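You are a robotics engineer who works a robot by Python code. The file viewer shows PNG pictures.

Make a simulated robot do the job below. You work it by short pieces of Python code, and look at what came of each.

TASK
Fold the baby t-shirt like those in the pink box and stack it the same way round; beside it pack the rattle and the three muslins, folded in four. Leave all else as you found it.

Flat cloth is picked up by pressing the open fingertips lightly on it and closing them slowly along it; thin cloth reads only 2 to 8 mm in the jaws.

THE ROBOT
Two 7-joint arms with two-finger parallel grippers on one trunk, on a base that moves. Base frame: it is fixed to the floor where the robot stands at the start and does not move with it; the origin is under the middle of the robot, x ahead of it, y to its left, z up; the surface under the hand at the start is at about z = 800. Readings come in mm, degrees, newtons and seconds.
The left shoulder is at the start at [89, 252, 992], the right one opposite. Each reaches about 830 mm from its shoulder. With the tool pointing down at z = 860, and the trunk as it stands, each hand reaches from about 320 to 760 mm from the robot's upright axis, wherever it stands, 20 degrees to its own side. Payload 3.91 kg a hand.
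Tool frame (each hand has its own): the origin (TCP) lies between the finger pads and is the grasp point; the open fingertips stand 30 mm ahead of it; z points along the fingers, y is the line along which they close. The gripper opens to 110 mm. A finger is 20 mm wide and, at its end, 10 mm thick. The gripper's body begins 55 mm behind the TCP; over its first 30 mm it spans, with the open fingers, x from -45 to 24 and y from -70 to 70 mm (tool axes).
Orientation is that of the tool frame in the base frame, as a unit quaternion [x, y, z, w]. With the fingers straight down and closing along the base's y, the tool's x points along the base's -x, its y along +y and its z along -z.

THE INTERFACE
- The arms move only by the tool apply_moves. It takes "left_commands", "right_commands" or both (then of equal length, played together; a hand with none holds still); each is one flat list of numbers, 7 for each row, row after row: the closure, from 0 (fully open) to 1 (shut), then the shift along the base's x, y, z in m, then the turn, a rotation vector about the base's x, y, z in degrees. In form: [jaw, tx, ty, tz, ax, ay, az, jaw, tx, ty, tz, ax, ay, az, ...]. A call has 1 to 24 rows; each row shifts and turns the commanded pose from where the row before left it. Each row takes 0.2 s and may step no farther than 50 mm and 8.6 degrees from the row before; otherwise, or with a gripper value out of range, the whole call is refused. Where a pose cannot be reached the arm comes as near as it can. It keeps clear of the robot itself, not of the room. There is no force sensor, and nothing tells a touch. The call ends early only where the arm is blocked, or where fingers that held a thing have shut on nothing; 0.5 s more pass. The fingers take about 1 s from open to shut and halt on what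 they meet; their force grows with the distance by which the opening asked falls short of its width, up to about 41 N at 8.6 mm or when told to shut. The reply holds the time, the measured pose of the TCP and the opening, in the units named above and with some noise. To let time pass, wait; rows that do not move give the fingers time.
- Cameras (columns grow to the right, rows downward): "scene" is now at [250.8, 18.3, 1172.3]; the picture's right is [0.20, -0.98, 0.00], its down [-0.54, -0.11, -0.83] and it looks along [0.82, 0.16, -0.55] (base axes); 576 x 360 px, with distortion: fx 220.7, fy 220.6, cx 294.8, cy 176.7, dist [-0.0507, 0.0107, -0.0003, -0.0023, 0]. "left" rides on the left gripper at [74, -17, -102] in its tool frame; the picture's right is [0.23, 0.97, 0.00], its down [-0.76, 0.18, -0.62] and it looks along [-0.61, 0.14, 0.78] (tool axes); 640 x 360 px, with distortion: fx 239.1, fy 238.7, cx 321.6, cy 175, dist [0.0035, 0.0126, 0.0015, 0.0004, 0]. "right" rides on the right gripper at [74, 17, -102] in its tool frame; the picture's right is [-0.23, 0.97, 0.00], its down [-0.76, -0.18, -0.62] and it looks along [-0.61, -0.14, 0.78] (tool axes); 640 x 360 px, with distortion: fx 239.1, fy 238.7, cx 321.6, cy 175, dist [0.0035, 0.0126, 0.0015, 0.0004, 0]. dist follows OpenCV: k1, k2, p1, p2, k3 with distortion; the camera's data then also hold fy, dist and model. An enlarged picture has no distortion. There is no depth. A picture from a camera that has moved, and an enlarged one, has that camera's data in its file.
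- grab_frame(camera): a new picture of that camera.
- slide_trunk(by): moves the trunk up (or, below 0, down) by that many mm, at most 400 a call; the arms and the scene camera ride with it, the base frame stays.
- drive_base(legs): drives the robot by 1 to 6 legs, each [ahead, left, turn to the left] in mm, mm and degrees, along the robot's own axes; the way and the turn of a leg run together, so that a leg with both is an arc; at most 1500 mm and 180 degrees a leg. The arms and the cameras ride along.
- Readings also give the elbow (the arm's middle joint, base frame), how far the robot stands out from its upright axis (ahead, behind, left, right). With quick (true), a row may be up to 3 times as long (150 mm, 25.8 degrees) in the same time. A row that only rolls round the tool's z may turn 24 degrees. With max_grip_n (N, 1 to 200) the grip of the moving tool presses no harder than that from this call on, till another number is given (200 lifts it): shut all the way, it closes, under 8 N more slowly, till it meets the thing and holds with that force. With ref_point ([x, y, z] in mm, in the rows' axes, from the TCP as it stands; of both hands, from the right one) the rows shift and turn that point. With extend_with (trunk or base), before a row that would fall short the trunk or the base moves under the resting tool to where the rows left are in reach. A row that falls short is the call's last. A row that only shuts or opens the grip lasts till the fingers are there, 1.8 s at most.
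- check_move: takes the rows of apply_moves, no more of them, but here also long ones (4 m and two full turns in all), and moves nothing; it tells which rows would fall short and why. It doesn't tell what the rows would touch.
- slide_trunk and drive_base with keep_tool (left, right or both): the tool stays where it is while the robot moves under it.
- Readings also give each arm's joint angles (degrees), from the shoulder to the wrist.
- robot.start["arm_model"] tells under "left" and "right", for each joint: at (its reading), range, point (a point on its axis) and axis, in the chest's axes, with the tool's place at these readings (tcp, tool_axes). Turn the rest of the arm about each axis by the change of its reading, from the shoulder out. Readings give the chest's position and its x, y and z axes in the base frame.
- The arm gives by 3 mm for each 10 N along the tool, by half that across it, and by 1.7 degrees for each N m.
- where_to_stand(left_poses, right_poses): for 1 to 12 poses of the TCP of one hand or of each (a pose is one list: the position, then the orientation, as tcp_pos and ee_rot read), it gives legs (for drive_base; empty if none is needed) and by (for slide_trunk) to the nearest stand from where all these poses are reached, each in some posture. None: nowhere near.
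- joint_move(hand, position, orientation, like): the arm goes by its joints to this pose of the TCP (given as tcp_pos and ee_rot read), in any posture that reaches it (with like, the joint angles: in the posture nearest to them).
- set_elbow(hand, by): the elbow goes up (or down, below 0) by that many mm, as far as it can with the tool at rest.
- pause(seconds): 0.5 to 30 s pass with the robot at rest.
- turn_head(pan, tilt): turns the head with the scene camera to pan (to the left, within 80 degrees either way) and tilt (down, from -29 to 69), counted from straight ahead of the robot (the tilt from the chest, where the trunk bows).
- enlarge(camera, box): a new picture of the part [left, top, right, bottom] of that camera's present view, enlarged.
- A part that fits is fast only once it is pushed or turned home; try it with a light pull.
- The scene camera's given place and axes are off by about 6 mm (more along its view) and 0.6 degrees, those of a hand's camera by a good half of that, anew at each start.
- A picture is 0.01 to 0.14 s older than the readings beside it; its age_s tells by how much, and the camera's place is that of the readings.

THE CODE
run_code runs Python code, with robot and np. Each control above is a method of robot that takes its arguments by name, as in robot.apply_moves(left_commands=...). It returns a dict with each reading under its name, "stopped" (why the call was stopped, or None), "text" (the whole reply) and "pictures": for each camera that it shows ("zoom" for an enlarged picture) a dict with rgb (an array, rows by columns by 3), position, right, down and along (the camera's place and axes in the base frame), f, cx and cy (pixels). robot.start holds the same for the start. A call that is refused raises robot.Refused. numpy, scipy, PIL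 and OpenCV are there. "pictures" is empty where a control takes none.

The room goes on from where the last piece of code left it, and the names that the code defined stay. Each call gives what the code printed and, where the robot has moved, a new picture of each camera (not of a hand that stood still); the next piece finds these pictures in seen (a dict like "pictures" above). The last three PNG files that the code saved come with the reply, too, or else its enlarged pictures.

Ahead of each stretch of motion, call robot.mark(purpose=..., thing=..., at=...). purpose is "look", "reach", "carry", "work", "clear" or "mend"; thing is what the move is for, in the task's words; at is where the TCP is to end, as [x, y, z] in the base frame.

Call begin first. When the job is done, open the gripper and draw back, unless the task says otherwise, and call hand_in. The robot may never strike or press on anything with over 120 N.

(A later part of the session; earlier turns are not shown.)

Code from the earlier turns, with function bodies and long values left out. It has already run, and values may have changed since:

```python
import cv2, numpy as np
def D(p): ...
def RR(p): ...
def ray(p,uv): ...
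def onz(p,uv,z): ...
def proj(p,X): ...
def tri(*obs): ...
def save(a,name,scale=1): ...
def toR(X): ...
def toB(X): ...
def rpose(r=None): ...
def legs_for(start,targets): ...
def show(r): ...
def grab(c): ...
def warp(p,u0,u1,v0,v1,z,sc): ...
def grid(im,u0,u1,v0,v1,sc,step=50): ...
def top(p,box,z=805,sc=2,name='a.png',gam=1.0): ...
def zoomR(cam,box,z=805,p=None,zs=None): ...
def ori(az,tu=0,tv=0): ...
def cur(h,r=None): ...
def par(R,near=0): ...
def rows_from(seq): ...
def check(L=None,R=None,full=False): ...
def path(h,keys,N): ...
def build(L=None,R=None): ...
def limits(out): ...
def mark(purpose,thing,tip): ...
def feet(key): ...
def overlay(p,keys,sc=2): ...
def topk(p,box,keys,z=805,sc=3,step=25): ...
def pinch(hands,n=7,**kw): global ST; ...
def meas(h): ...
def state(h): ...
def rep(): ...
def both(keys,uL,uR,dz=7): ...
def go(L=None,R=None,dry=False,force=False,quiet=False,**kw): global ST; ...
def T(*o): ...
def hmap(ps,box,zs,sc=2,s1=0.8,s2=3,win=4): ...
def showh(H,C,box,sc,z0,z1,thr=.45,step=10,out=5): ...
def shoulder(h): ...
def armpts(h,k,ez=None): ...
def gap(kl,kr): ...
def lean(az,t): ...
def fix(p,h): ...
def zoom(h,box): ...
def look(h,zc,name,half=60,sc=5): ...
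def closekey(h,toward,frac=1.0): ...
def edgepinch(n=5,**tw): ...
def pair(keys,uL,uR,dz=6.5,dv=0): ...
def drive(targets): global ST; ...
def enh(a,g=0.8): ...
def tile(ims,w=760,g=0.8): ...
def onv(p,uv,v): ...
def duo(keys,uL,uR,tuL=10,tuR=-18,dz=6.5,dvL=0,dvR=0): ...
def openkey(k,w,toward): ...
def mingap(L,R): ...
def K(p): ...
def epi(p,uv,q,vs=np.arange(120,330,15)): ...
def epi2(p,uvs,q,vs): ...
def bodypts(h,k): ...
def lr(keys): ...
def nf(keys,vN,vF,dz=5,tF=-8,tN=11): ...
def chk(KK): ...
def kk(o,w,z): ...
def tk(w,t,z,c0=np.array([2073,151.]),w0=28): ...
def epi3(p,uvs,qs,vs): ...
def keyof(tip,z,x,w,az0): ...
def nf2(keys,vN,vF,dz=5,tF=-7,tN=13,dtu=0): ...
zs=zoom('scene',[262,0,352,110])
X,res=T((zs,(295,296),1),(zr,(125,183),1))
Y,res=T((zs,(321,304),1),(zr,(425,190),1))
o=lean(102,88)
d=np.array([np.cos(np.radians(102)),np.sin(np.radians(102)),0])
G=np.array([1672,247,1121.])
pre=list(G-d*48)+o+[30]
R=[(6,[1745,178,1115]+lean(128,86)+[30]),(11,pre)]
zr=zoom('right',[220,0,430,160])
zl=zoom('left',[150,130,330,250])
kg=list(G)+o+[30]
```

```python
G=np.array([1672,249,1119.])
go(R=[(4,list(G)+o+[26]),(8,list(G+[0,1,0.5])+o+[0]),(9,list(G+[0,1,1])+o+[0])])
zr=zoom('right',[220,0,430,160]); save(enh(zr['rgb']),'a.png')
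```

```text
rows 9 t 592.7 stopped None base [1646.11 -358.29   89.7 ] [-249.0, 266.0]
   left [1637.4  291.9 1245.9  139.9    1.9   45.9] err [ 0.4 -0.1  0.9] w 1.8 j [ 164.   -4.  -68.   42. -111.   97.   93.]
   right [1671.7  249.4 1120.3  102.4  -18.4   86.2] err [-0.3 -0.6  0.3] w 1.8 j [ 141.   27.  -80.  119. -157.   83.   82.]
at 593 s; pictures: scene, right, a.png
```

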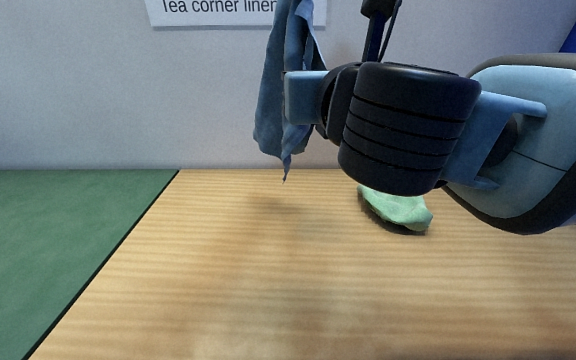

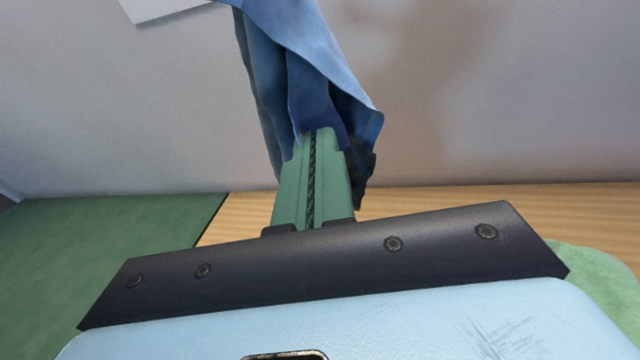

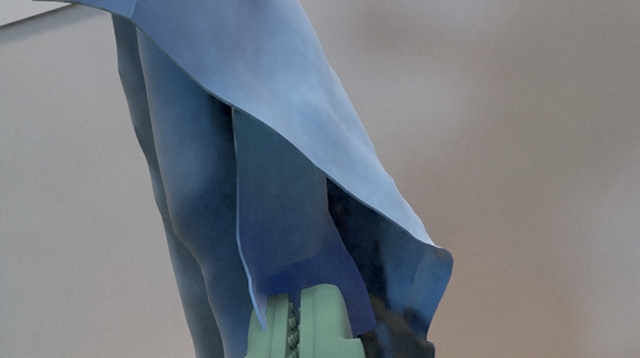

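```python
L=[(5,[1580,285,1205,122,18,44,0]),(7,[1560,278,1185,112,25,43,22]),(13,[1490,220,1090,75,48,42,34]),(22,[1490,140,985,25,72,36,34])]
R=[(5,[1680,252,1140,106,-18,82,0]),(7,[1682,255,1158,110,-17,79,0]),(13,[1665,275,1225,128,-11,66,0]),(22,[1636,290,1248,145,-4,52,0])]
a=path('left',L,22);b=path('right',R,22); print(np.round(np.linalg.norm(a[:8,:3]-b[:8,:3],axis=1)))
g=mingap(L,R);print(g); go(L=L,R=R,dry=True)
```

```text
[136. 134. 129. 125. 124. 124. 124. 127.]
(80, 'body', 'cam', 0)
NOT MOVED 22 {'left': (26.8, 6.3), 'right': (15.7, 4.5)} every row is in reach
at 593 s; pictures: scene
```

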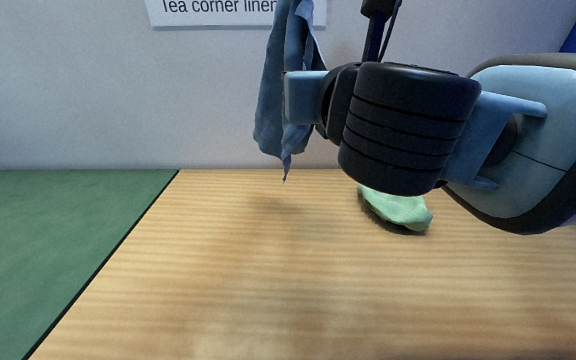

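```python
mark('work','three muslins',R[-1][1]); go(L=L,R=R)
ST=robot.pause(seconds=0.8)
zs=zoom('scene',[210,60,370,210]); save(enh(zs['rgb']),'a.png')
zr=zoom('right',[150,80,350,230]); save(enh(zr['rgb']),'b.png')
zl=zoom('left',[170,0,400,130]); save(enh(zl['rgb']),'c.png')
```

```text
rows 22 t 597.6 stopped None base [1646.11 -358.29   89.7 ] [-249.0, 266.0]
   left [1489.5  139.8  984.9   25.2   72.    36.1] err [-0.5 -0.2 -0.1] w 34.1 j [ 80.  70. -31. 130. -70.  32. -22.]
   right [1635.3  290.1 1248.3  144.9   -4.    52.3] err [-0.7  0.1  0.3] w 1.8 j [ 164.   -1.  -72.   51. -111.   92.   -4.]
at 601 s; pictures: scene, right, left, a.png, b.png, c.png
```

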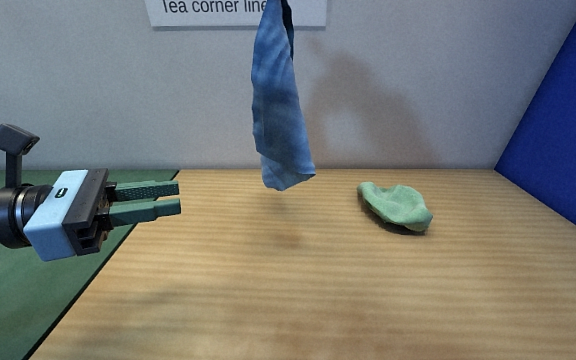

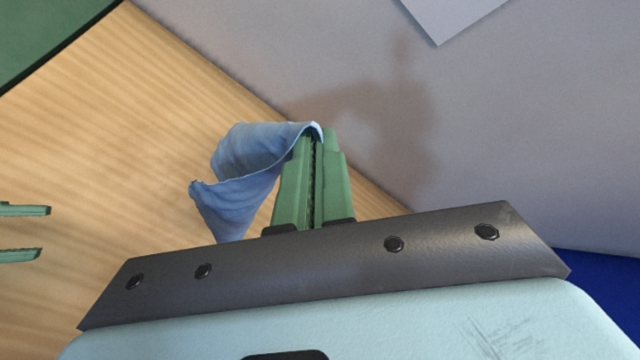

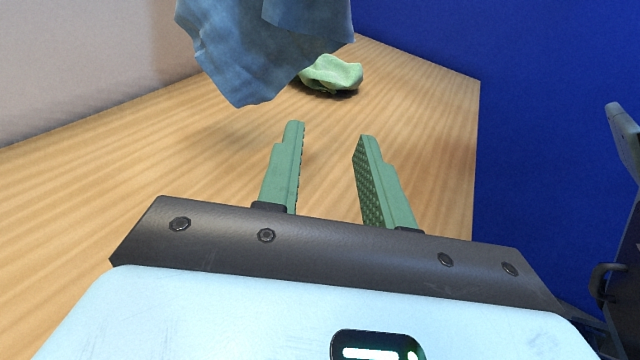

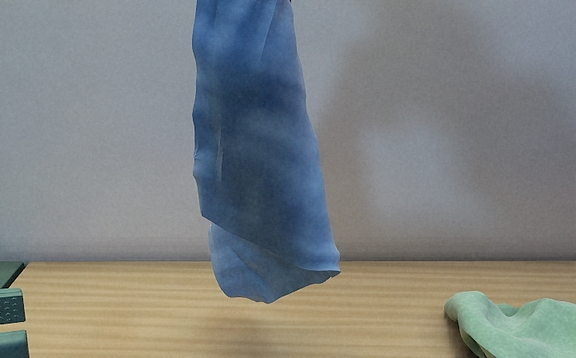

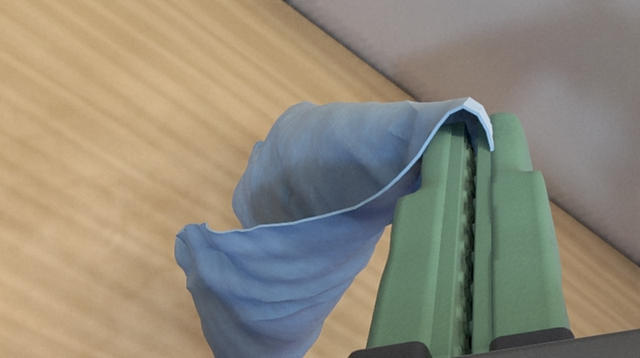

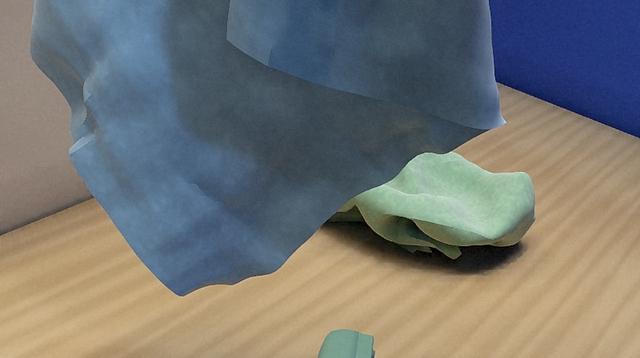

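```python
A0=meas('right')[:3]
X,res=T((zs,(202,216),1),(zl,(227,40),1)); print(X,res,np.linalg.norm(X-A0))
for uv in ((177,237),(205,224),(190,224)): print(T((zs,(202,216),1),(zr,uv,1)),T((zl,(227,40),1),(zr,uv,1)))
print(T((zs,(341,271),1),(zl,(505,122),1)))
zs2=zoom('scene',[235,100,305,175]); zl2=zoom('left',[245,0,365,60])
save(epi3(zs2,[(185,205),(225,228),(280,255)],[zl2,zr],np.arange(180,300,5)),'a.png')
```

```text
[1572.53  266.92 1002.47] [2.8 2.8] 254.9174738444927
(array([1575.81,  252.64, 1006.07]), array([0.6, 0.6])) (array([1572.03,  258.43, 1006.22]), array([7.2, 7.2]))
(array([1578.46,  266.5 , 1000.06]), array([6., 6.])) (array([1581.9 ,  270.66, 1001.91]), array([4., 4.]))
(array([1575.47,  262.77, 1001.43]), array([2.3, 2.3])) (array([1575.58,  265.84, 1004.3 ]), array([3.7, 3.7]))
(array([1677.14,  204.29,  982.75]), array([3.2, 3.2]))
at 603 s; pictures: a.png
```

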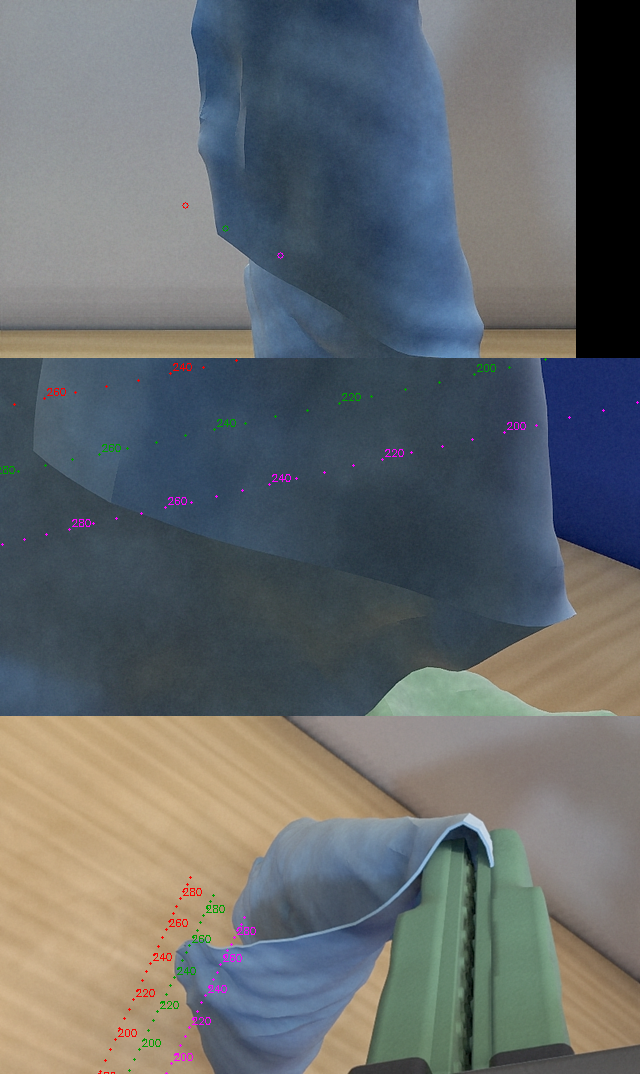

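```python
o=lean(-15,88); d=np.array([np.cos(np.radians(-15)),np.sin(np.radians(-15)),0])
G=np.array([1590,254,1011.]); pre=list(G-d*48)+o+[32]
L=[(9,pre)]
go(L=L,dry=True)
mark('reach','three muslins',G); go(L=L)
zl=zoom('left',[220,0,430,160]); zr=zoom('right',[110,110,270,240]); zs=zoom('scene',[205,105,305,175])
kg=list(G)+o+[32]
save(overlay(zl,[kg],sc=1.5),'a.png'); save(overlay(zr,[kg,meas('left')],sc=1.5),'b.png'); save(overlay(zs,[kg,meas('left')],sc=1.5),'c.png')
```

```text
NOT MOVED 9 {'left': (22.8, 6.3)} every row is in reach
rows 9 t 604.9 stopped None base [1646.11 -358.29   89.7 ] [-249.0, 266.0]
   left [1543.8  266.5 1011.8  -15.3   84.7  -23.1] err [0.2 0.1 0.8] w 31.0 j [108.  23. -36.  55. -46.  92. -66.]
   right [1635.5  290.1 1248.4  144.7   -4.    52.3] err [-0.5  0.1  0.4] w 1.8 j [ 164.   -1.  -72.   51. -111.   92.   -4.]
at 605 s; pictures: scene, left, a.png, b.png, c.png
```

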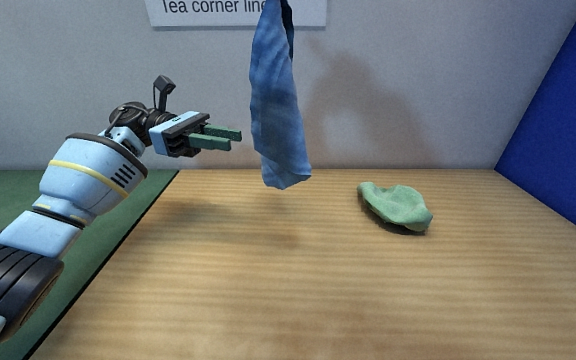

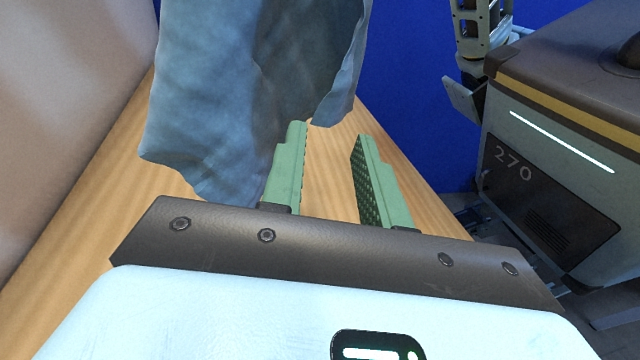

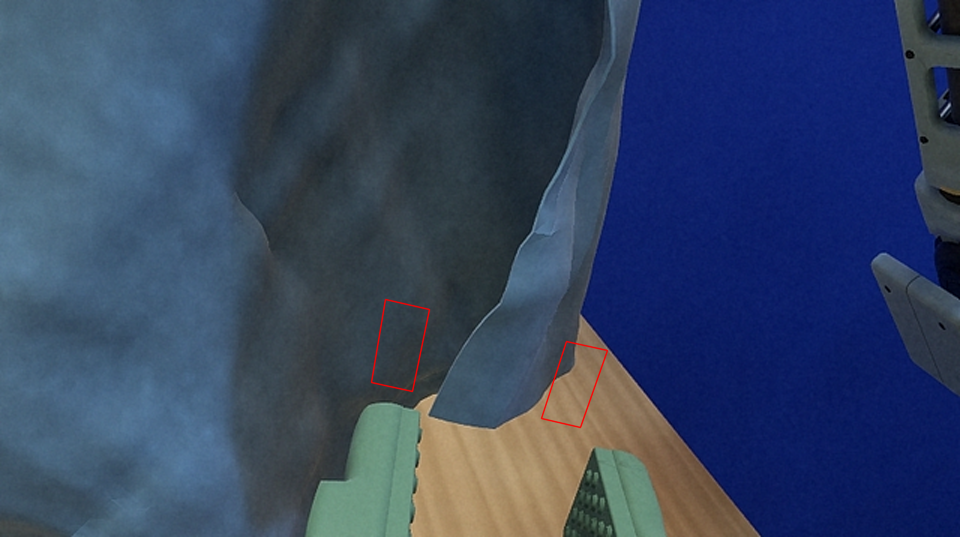

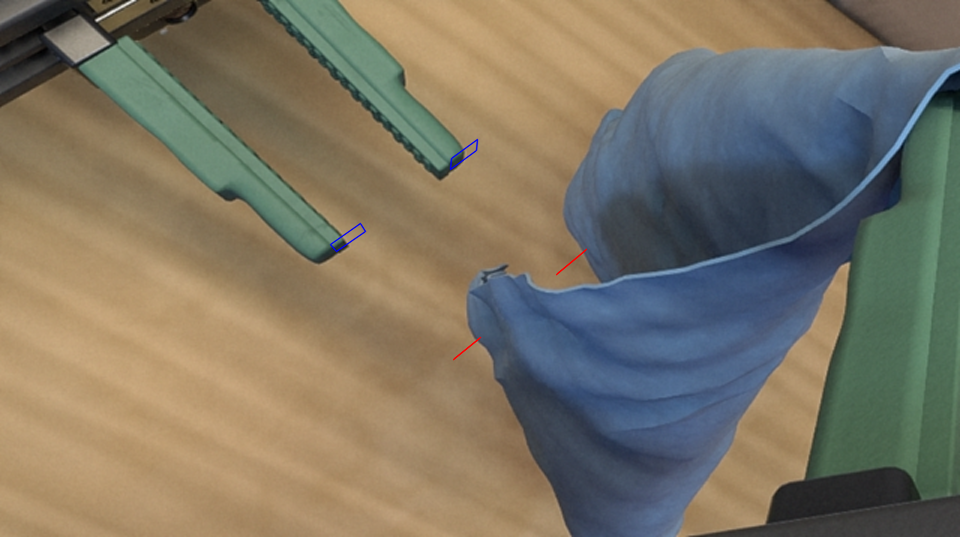

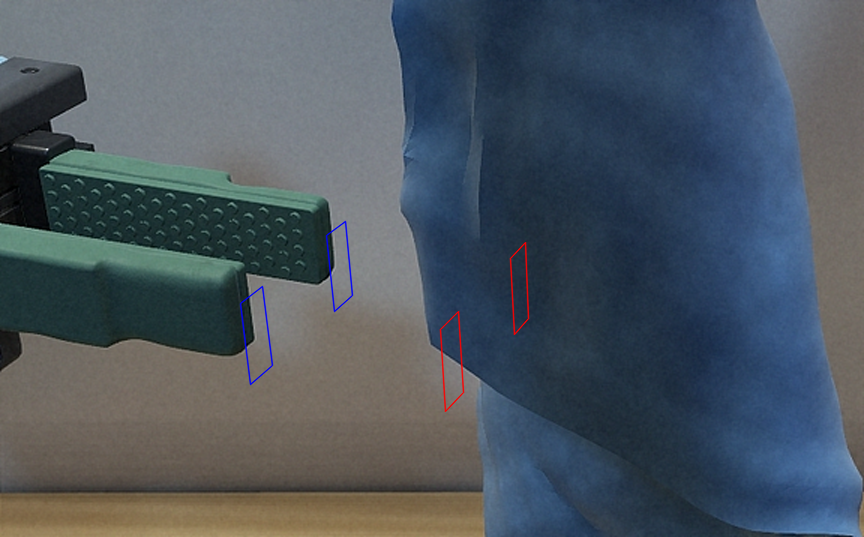

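```python
o=lean(-24,88); G=np.array([1594,253,1007.])
go(L=[(2,[1566,266,1009]+lean(-21,88)+[36]),(5,list(G)+o+[34]),(10,list(G+[1,-1,0])+o+[0]),(11,list(G+[1,-1,0.5])+o+[0])])
zl=zoom('left',[240,20,420,160]); zs=zoom('scene',[215,105,305,175])
save(enh(zl['rgb']),'a.png'); save(enh(zs['rgb']),'b.png')
```

```text
rows 11 t 608.6 stopped None base [1646.11 -358.29   89.7 ] [-249.0, 266.0]
   left [1594.5  252.5 1007.8  -24.    80.5  -35.7] err [-0.5  0.5  0.3] w 1.8 j [111.  15. -38.  48. -46.  97. -69.]
   right [1635.6  290.3 1248.3  144.7   -4.    52.3] err [-0.4  0.3  0.3] w 1.8 j [ 164.   -1.  -72.   51. -111.   92.   -4.]
at 609 s; pictures: scene, left, a.png, b.png
```

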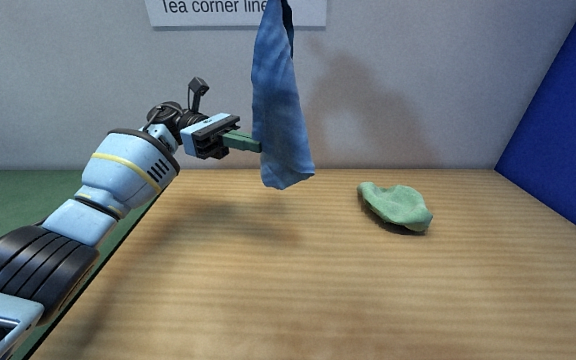

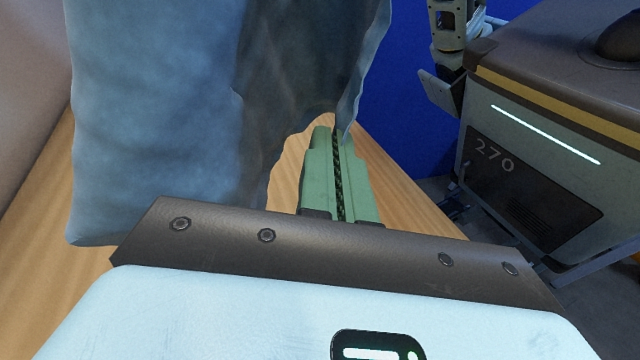

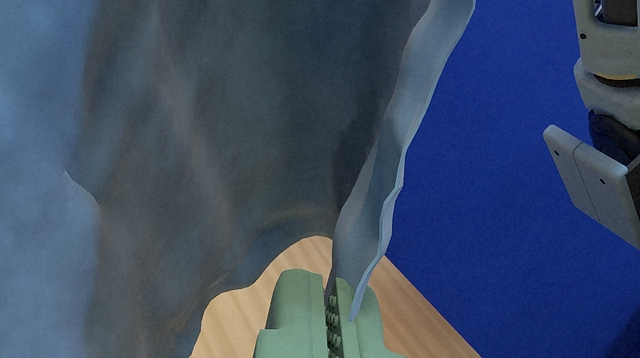

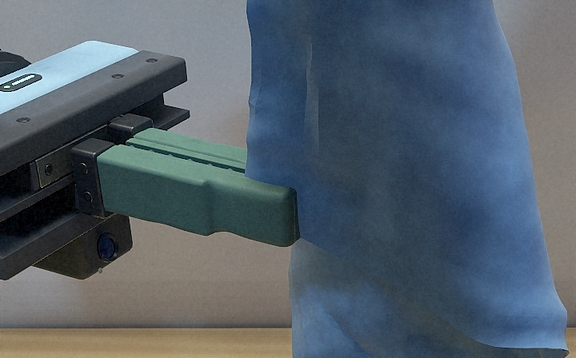

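```python
L=[(5,[1555,225,1040,-19,66,-24,0]),(11,[1520,185,1080,-9,44,-9,0]),(19,[1492,140,1125,0,16,2,0])]
R=[(5,[1670,262,1240,152,-8,42,0]),(11,[1722,205,1203,166,-14,24,0]),(19,[1748,140,1129,180,-18,2,0])]
a=path('left',L,19);b=path('right',R,19); print(np.round(np.linalg.norm(a[:,:3]-b[:,:3],axis=1)))
g=mingap(L,R);print(g)
if g[0]>20:
    mark('work','three muslins',L[-1][1]); go(L=L,R=R)
    zs=zoom('scene',[140,50,420,270]); save(enh(zs['rgb']),'a.png')
    for nm,uv in (('top',(280,73)),): print(nm,np.round(onv(zs,uv,145)))
```

```text
[247. 244. 241. 237. 235. 234. 233. 233. 233. 235. 236. 237. 238. 239. 241. 244. 248. 251. 254. 256.]
(125, 'cam', 'cam', 19)
rows 19 t 613.0 stopped None base [1646.01 -358.31   89.7 ] [-249.0, 266.0]
   left [1491.7  140.2 1125.1   -0.2   16.     2.1] err [-0.3  0.2  0.1] w 1.8 j [152.  31. -65.  80. -64. 115. -26.]
   right [1747.9  139.6 1129.7  180.2  -18.1    2. ] err [-0.1 -0.4  0.7] w 1.8 j [154.  26. -67.  77. -62. 110. -23.]
top [1626.  145. 1123.]
at 614 s; pictures: scene, right, left, a.png
```

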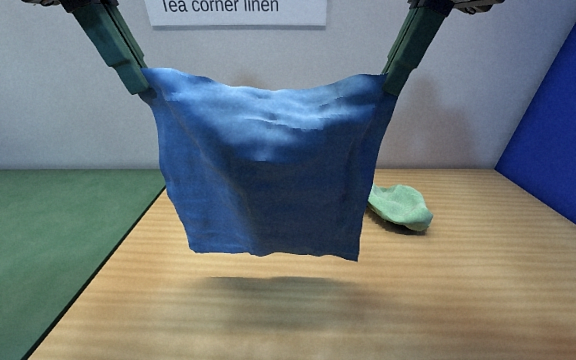

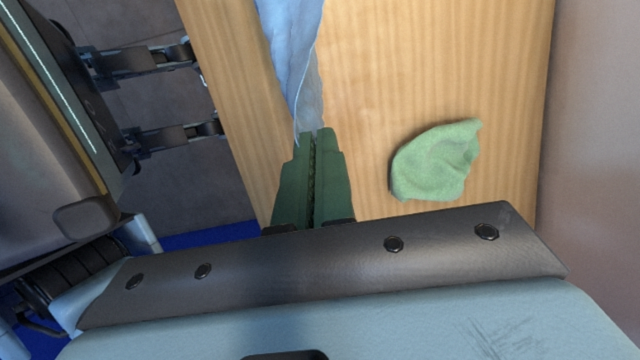

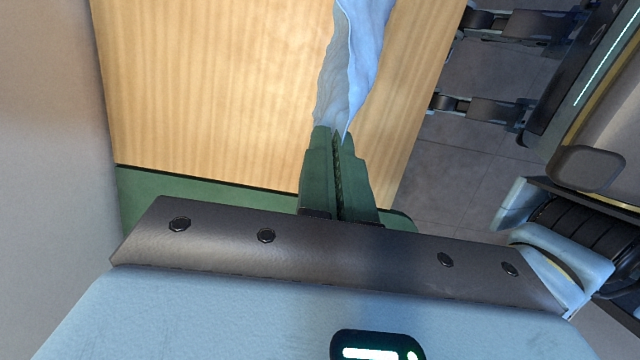

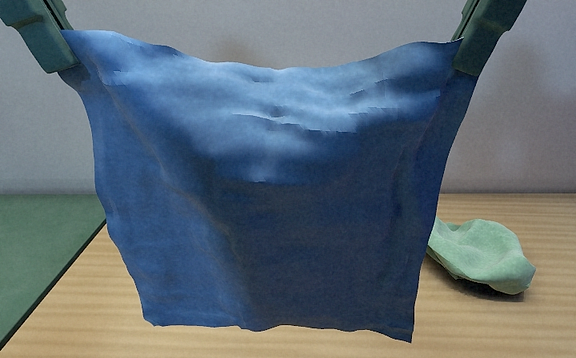

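```python
ks=[(7,18,1090,0),(10,55,1066,0),(13,105,1044,0),(18,178,990,0),(23,238,926,0)]
L=[(n,[1487,v,z,0,14,tv,0]) for n,v,z,tv in ks]; R=[(n,[1752,v,z+4,180,-16,tv,0]) for n,v,z,tv in ks]
mark('work','three muslins',L[-1][1]); go(L=L,R=R)
zs=zoom('scene',[170,150,420,340]); save(enh(zs['rgb']),'a.png')
pl=fix(grab('left'),'left');pr=fix(grab('right'),'right')
save(np.vstack([top(zs,(1440,1800,20,250),z=803,sc=2,name=None),np.hstack([top(pl,(1440,1620,20,250),z=800,sc=2,name=None),top(pr,(1620,1800,20,250),z=804,sc=2,name=None)])]),'b.png')
```

```text
rows 23 t 619.4 stopped None base [1646.11 -358.29   89.7 ] [-249.0, 266.0]
   left [1486.8  238.1  927.3    0.1   13.7    0.1] err [-0.2  0.1  1.3] w 1.8 j [135.  33. -77.  80. -77.  98. -39.]
   right [1751.6  237.9  930.6  179.9  -16.1    0.4] err [-0.4 -0.1  0.6] w 1.8 j [134.  27. -76.  78. -77.  96. -35.]
at 619 s; pictures: scene, right, left, a.png, b.png
```

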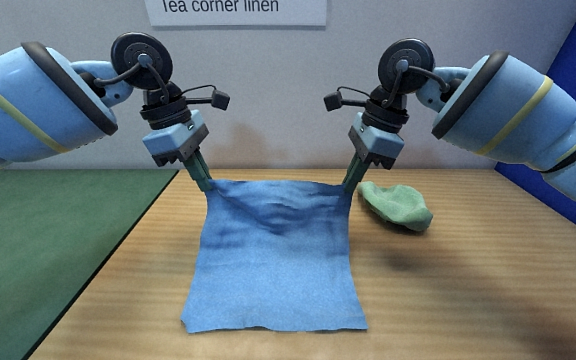

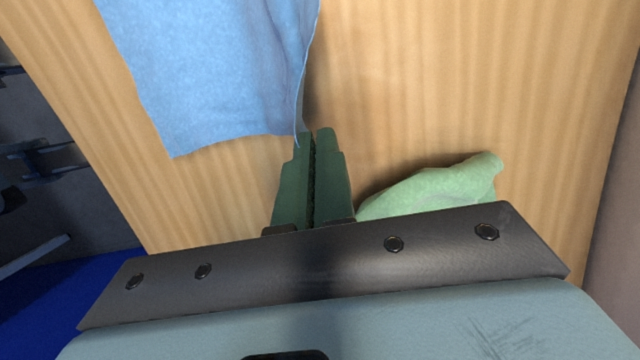

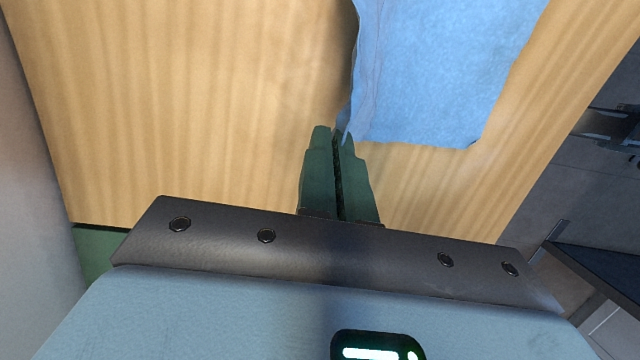

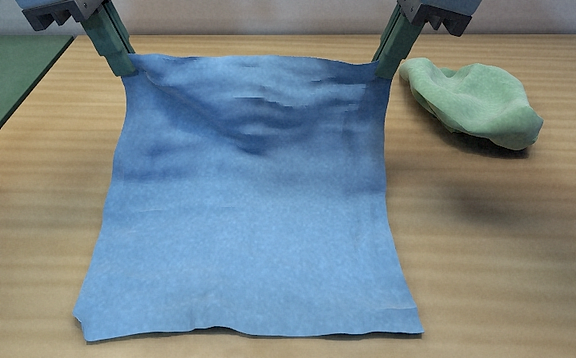

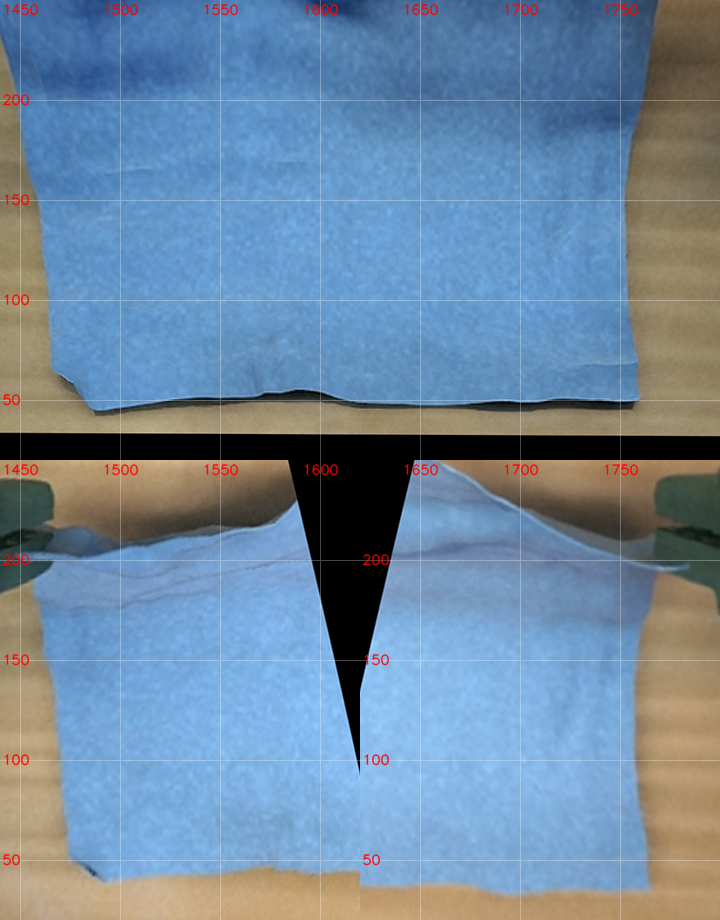

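```python
L=[(4,[1487,280,926,0,14,0,0])]; R=[(4,[1752,280,930,180,-16,0,0])]
go(L=L,R=R)
zs=zoom('scene',[170,150,420,340])
pl=fix(grab('left'),'left');pr=fix(grab('right'),'right')
save(np.vstack([top(zs,(1440,1800,20,250),z=803,sc=2,name=None),np.hstack([top(pl,(1440,1620,20,250),z=800,sc=2,name=None),top(pr,(1620,1800,20,250),z=804,sc=2,name=None)])]),'b.png')
```

```text
rows 4 t 620.7 stopped None base [1646.11 -358.29   89.7 ] [-249.0, 266.0]
   left [1486.5  279.7  927.4    0.    13.6    0. ] err [-0.5 -0.3  1.4] w 1.8 j [135.  27. -78.  66. -79.  99. -47.]
   right [1751.6  279.9  930.5  180.   -16.1    0.4] err [-0.4 -0.1  0.5] w 1.8 j [135.  21. -77.  64. -78.  97. -44.]
at 621 s; pictures: scene, right, left, b.png
```

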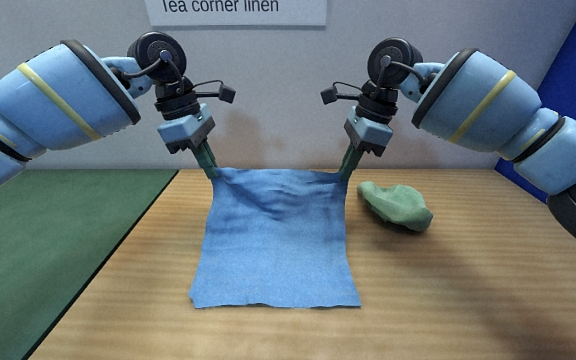

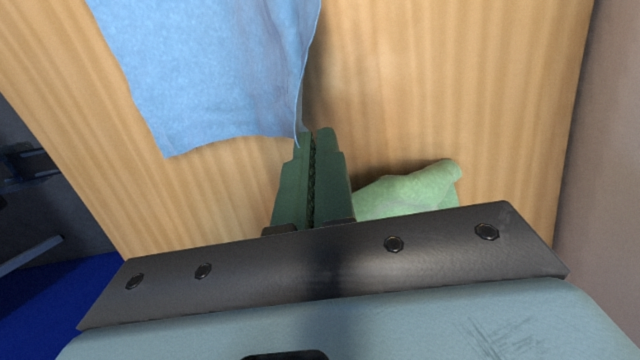

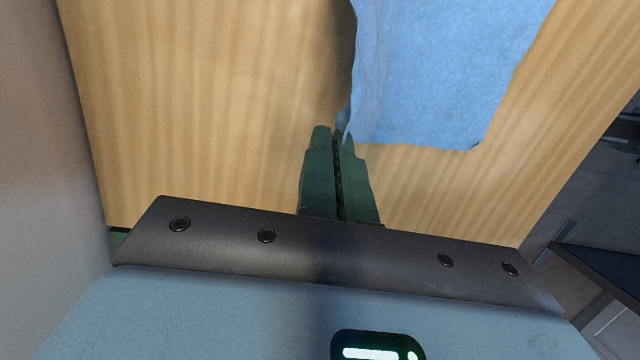

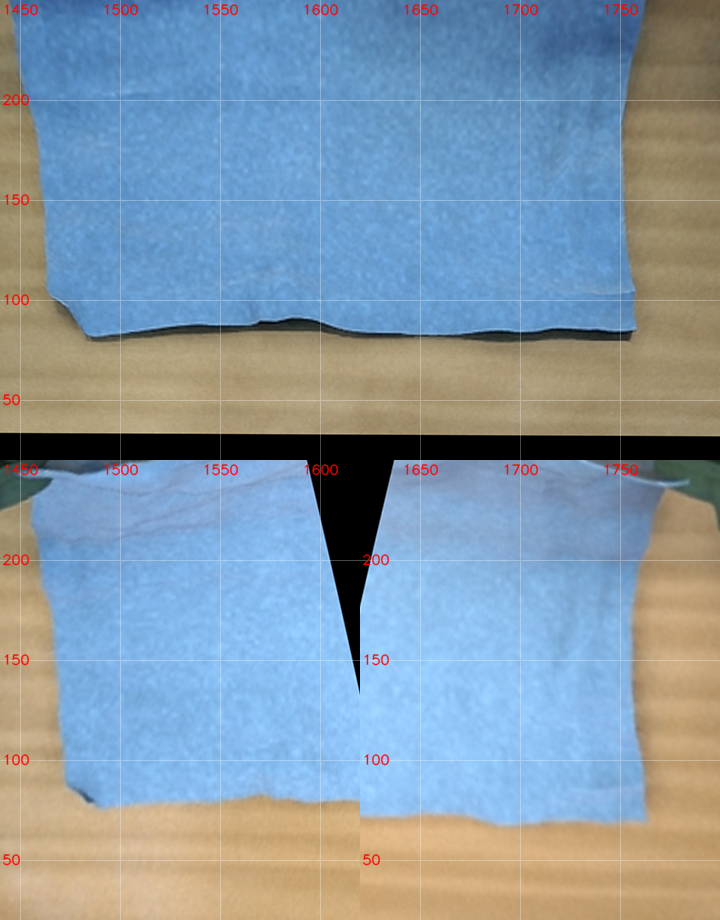

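```python
L=[(4,[1486,205,920,0,13,8,0]),(7,[1485,155,897,0,12,18,0]),(10,[1484,119,856,0,11,26,0]),(13,[1484,107,820,0,11,28,0])]
R=[(4,[1751,203,924,180,-15,8,0]),(7,[1750,152,901,180,-14,18,0]),(10,[1749,115,860,180,-13,26,0]),(13,[1749,103,824,180,-13,28,0])]
mark('work','three muslins',L[-1][1]); go(L=L,R=R)
zs=zoom('scene',[170,200,400,340]); save(enh(zs['rgb']),'a.png')
pl=fix(grab('left'),'left');pr=fix(grab('right'),'right')
save(np.vstack([top(zs,(1440,1800,20,250),z=803,sc=2,name=None),np.hstack([top(pl,(1440,1620,20,250),z=801,sc=2,name=None),top(pr,(1620,1800,20,250),z=805,sc=2,name=None)])]),'b.png')
```

```text
rows 13 t 624.1 stopped None base [1646.11 -358.29   89.7 ] [-249.0, 266.0]
   left [1483.4  106.   820.8   -0.2   11.1   28.1] err [-0.6 -1.   0.8] w 1.8 j [ 126.   55.  -84.  140. -114.   80.   -3.]
   right [1748.6  102.9  824.3  180.2  -13.2   27.8] err [-0.4 -0.1  0.3] w 1.8 j [ 126.   43.  -85.  137. -115.   82.    5.]
at 624 s; pictures: scene, right, left, a.png, b.png
```

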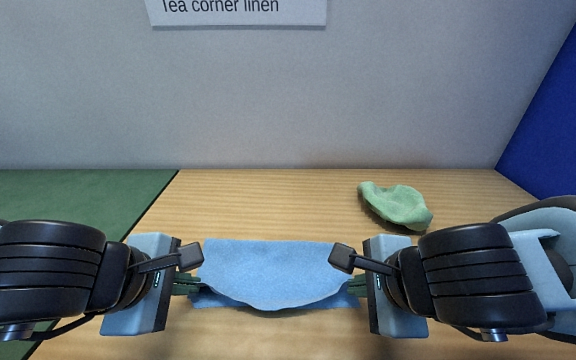

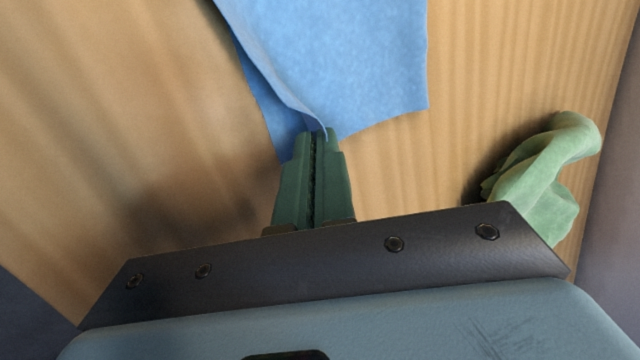

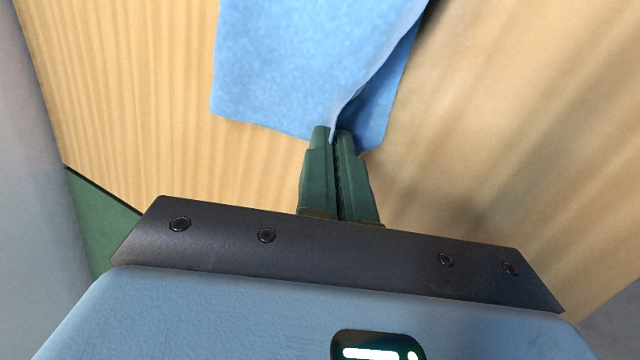

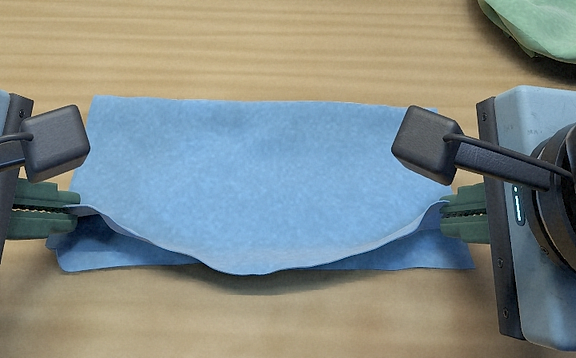

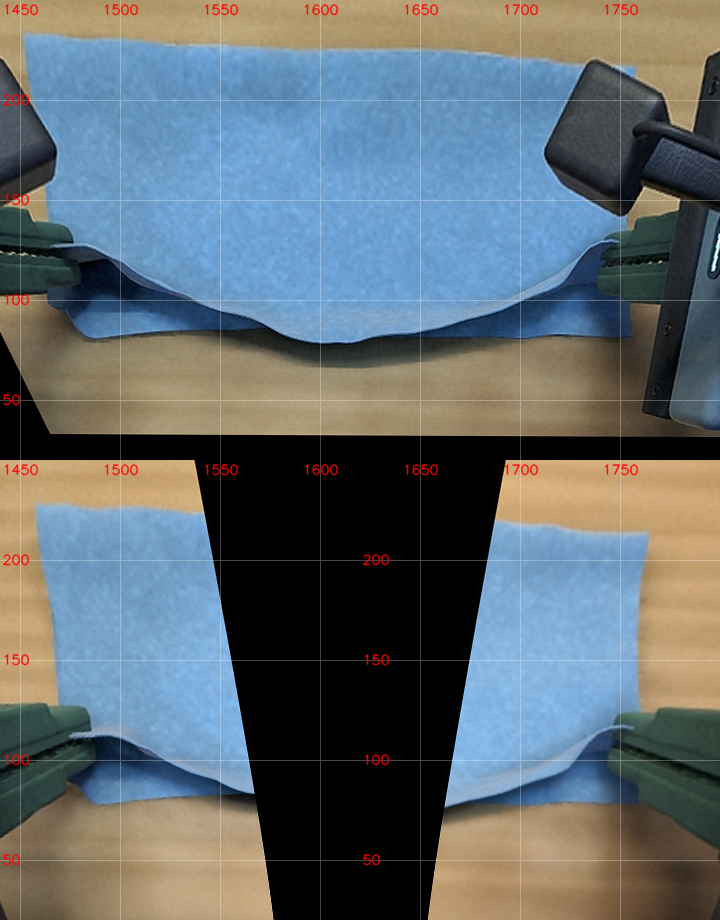

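```python
kl=[1483,110,811,0,11,28,0]; kr=[1750,106,815,180,-13,28,0]
L0=[(2,openkey(kl,16,(0,-1))),(4,[1458,102,832,0,10,23,16]),(6,[1455,102,880,-10,7,13,30])]
R0=[(2,openkey(kr,16,(0,-1))),(4,[1776,99,836,180,-12,23,16]),(6,[1780,110,884,170,-8,10,30])]
mark('work','three muslins',kl); go(L=[(2,kl)],R=[(2,kr)],quiet=True)
mark('clear','three muslins',L0[-1][1]); go(L=L0,R=R0)
zs=zoom('scene',[170,200,400,340]); save(enh(zs['rgb']),'a.png')
pl=fix(grab('left'),'left');pr=fix(grab('right'),'right')
save(np.vstack([top(zs,(1440,1800,20,250),z=803,sc=2,name=None),np.hstack([top(pl,(1440,1620,20,250),z=802,sc=2,name=None),top(pr,(1620,1800,20,250),z=806,sc=2,name=None)])]),'b.png')
```

```text
rows 8 t 627.1 stopped None base [1646.01 -358.31   89.7 ] [-249.0, 266.0]
   left [1454.6  101.4  881.5  -10.1    6.9   12.9] err [-0.4 -0.6  1.5] w 29.7 j [136.  54. -80. 128. -85.  91. -25.]
   right [1779.7  109.4  884.6  170.1   -8.    10. ] err [-0.3 -0.6  0.6] w 29.7 j [135.  42. -79. 121. -84.  91.  -1.]
at 627 s; pictures: scene, right, left, a.png, b.png
```

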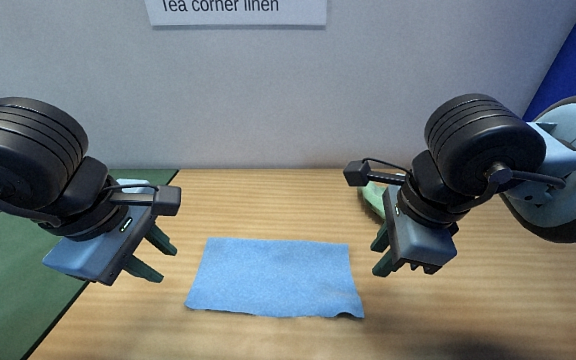

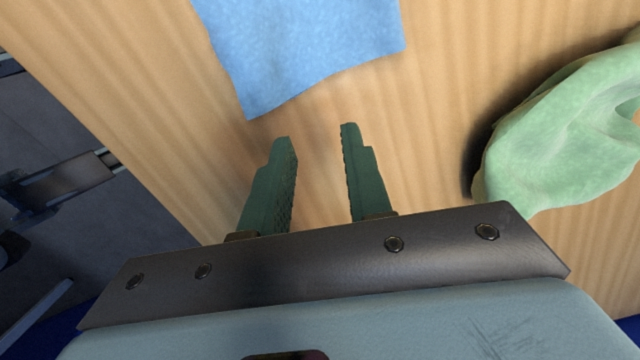

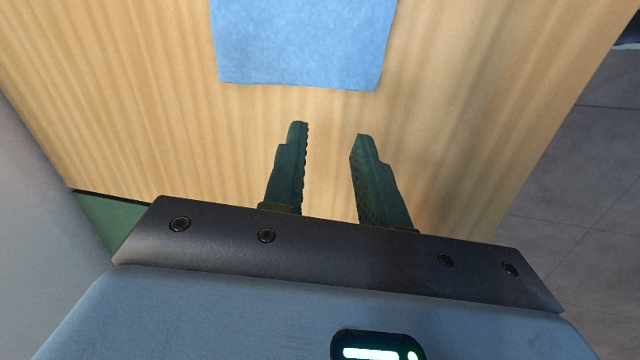

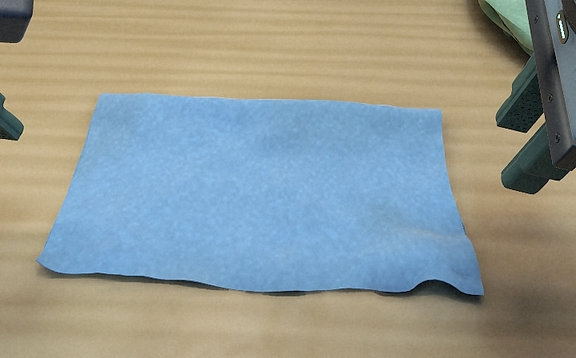

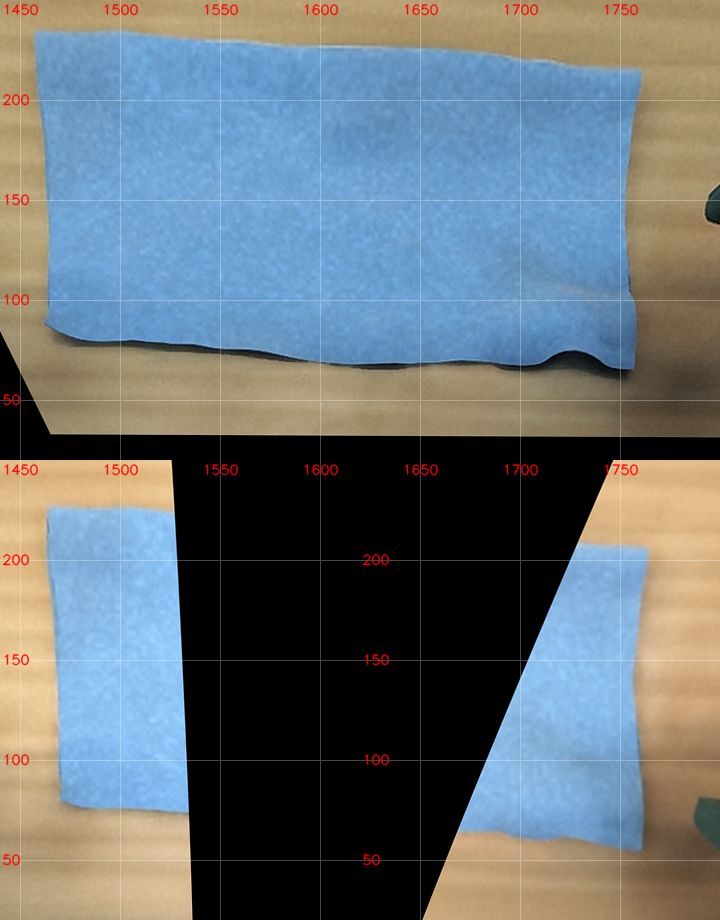

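```python
L=[(8,[1528,92,872,-66,0,12,56]),(14,[1613,98,828,-94,0,13,60])]
R=[(8,[1712,200,878,112,0,-7,56]),(14,[1620,196,832,86,0,-8,60])]
g=mingap(L,R);print(g)
if g[0]>20:
    mark('reach','three muslins',[1613,98,800]); go(L=L,R=R)
    pl=fix(grab('left'),'left');pr=fix(grab('right'),'right')
    save(np.vstack([topk(pl,(1440,1800,40,250),[state('left'),state('right')],z=804,sc=2.5),topk(pr,(1440,1800,40,250),[state('left'),state('right')],z=807,sc=2.5)]),'a.png')
```

```text
(32, 'body', 'body', 11)
rows 15 t 630.6 stopped None base [1646.11 -358.29   89.7 ] [-249.0, 266.0]
   left [1612.3   97.2  828.8  -94.1    0.1   12.8] err [-0.7 -0.8  0.8] w 59.8 j [133.  21. -87. 117. -95.  93. -88.]
   right [1619.2  195.9  832.1   86.1    0.3   -8.1] err [-0.8 -0.1  0.1] w 57.9 j [134.   2. -91.  65. -76.  96.  68.]
at 631 s; pictures: scene, right, left, a.png
```

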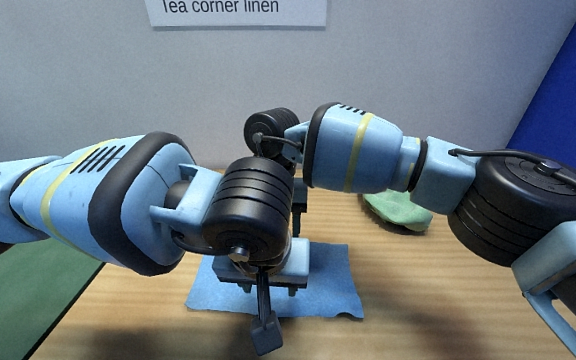

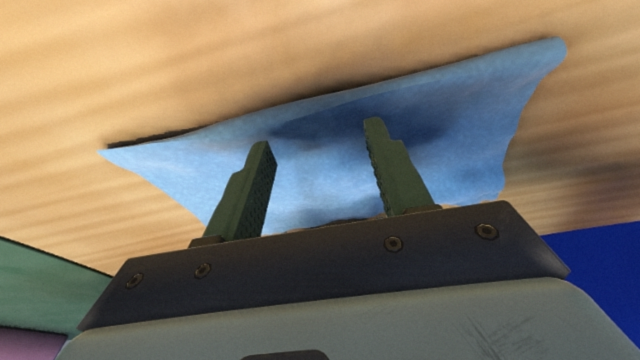

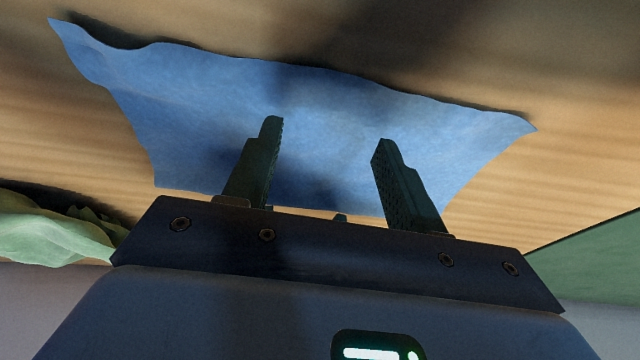

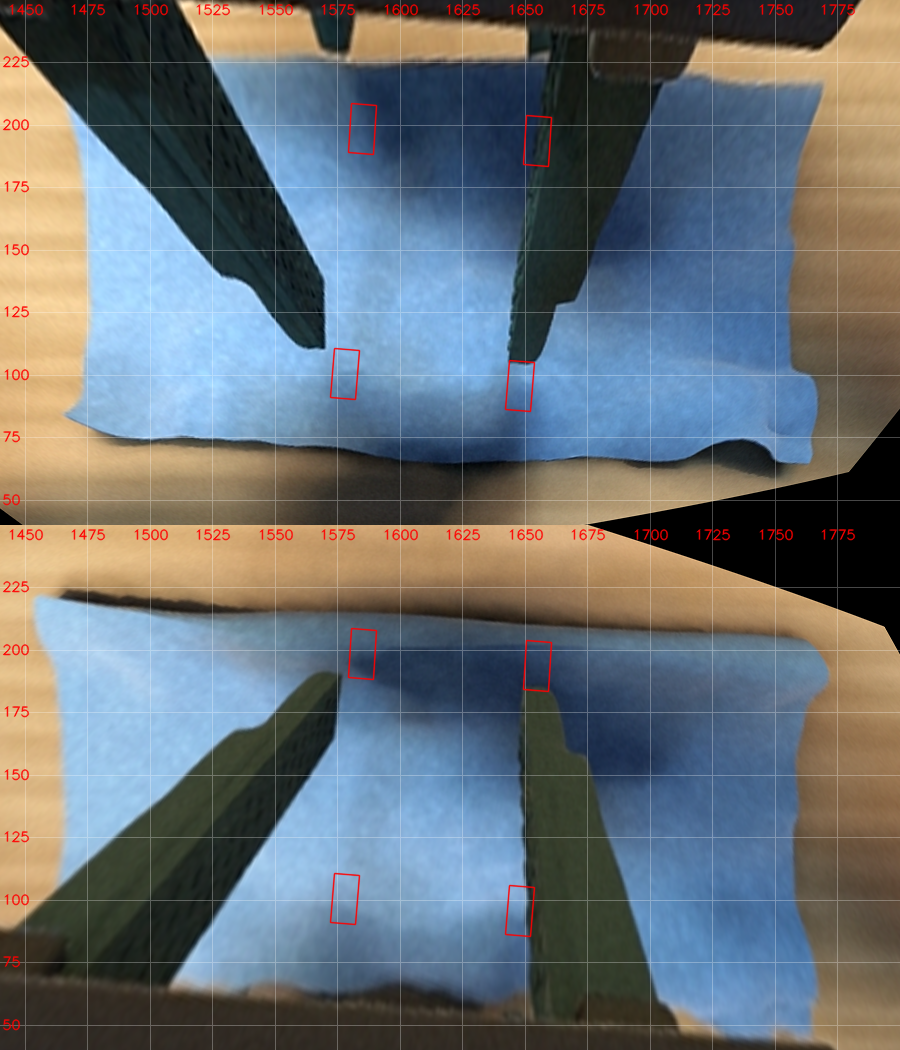

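```python
kl=[1615,100,796.5,-94,0,13,60];kr=[1618.5,191,800.5,86,0,-8,60]
print(gap(kl,kr))
go(L=[(3,kl[:2]+[810]+kl[3:]),(5,kl)],R=[(3,kr[:2]+[812]+kr[3:]),(5,kr)])
eL=(meas('left')-state('left'))[2]; eR=(meas('right')-state('right'))[2]
kl[2]-=5.5-eL; kr[2]-=5.5-eR
mark('work','three muslins',kl)
go(L=[(1,kl),(6,kl[:2]+[kl[2]+.3]+kl[3:6]+[32])],R=[(1,kr),(6,kr[:2]+[kr[2]+.3]+kr[3:6]+[32])])
zl=zoom('left',[230,60,430,180]); zr=zoom('right',[220,60,420,180])
save(np.vstack([enh(zl['rgb']),enh(zr['rgb'])]),'a.png')
```

```text
(30, 'body', 'body')
rows 5 t 632.5 stopped None base [1646.01 -358.31   89.7 ] [-249.0, 266.0]
   left [1614.5   99.2  802.5  -93.8    0.6   13.1] err [-0.5 -0.8  6. ] w 59.6 j [130.  21. -89. 117. -99.  91. -88.]
   right [1616.8  190.6  806.1   86.3   -0.3   -7.7] err [-1.7 -0.4  5.6] w 57.2 j [131.   2. -92.  68. -78.  93.  69.]
rows 6 t 634.3 stopped None base [1646.01 -358.31   89.7 ] [-249.0, 266.0]
   left [1615.5   99.4  802.5  -93.8    0.5   13.2] err [ 0.5 -0.6  5.2] w 31.5 j [130.  21. -89. 117. -99.  91. -88.]
   right [1616.7  190.5  806.    86.3   -0.6   -7.8] err [-1.8 -0.5  5.1] w 31.7 j [131.   3. -92.  68. -78.  93.  69.]
at 634 s; pictures: scene, right, left, a.png
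```

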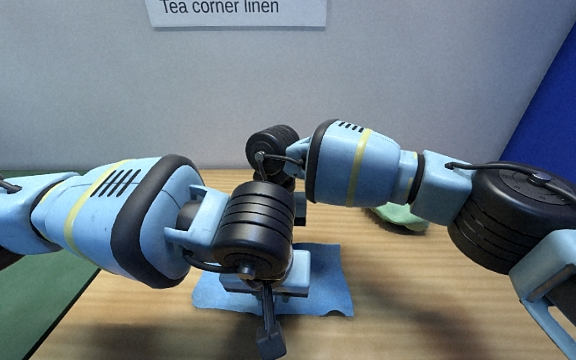

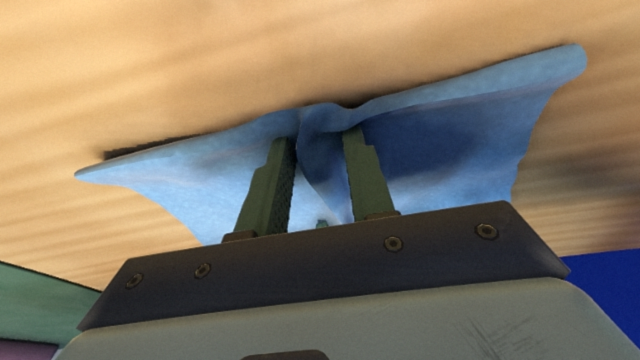

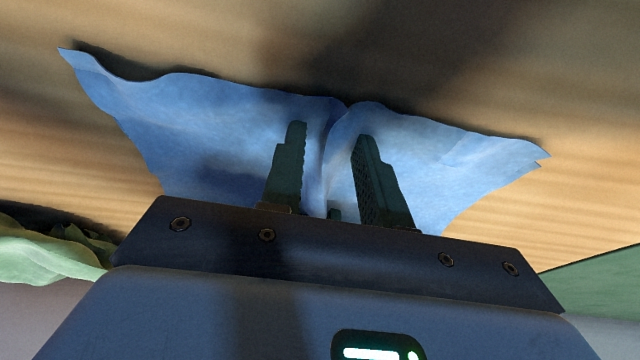

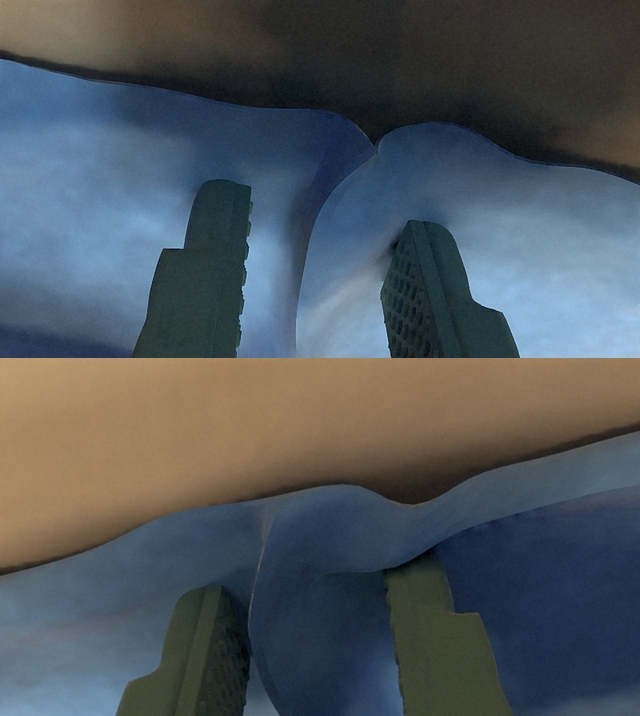

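```python
pl2=fix(seen['left'],'left');pr2=fix(seen['right'],'right')
save(np.vstack([topk(pl2,(1440,1800,40,250),[state('left')],z=804,sc=2.5),topk(pr2,(1440,1800,40,250),[state('right')],z=807,sc=2.5)]),'a.png')
save(enh(zoom('left',[310,85,390,130])['rgb']),'b.png')
```

```text
at 634 s; pictures: a.png, b.png
```

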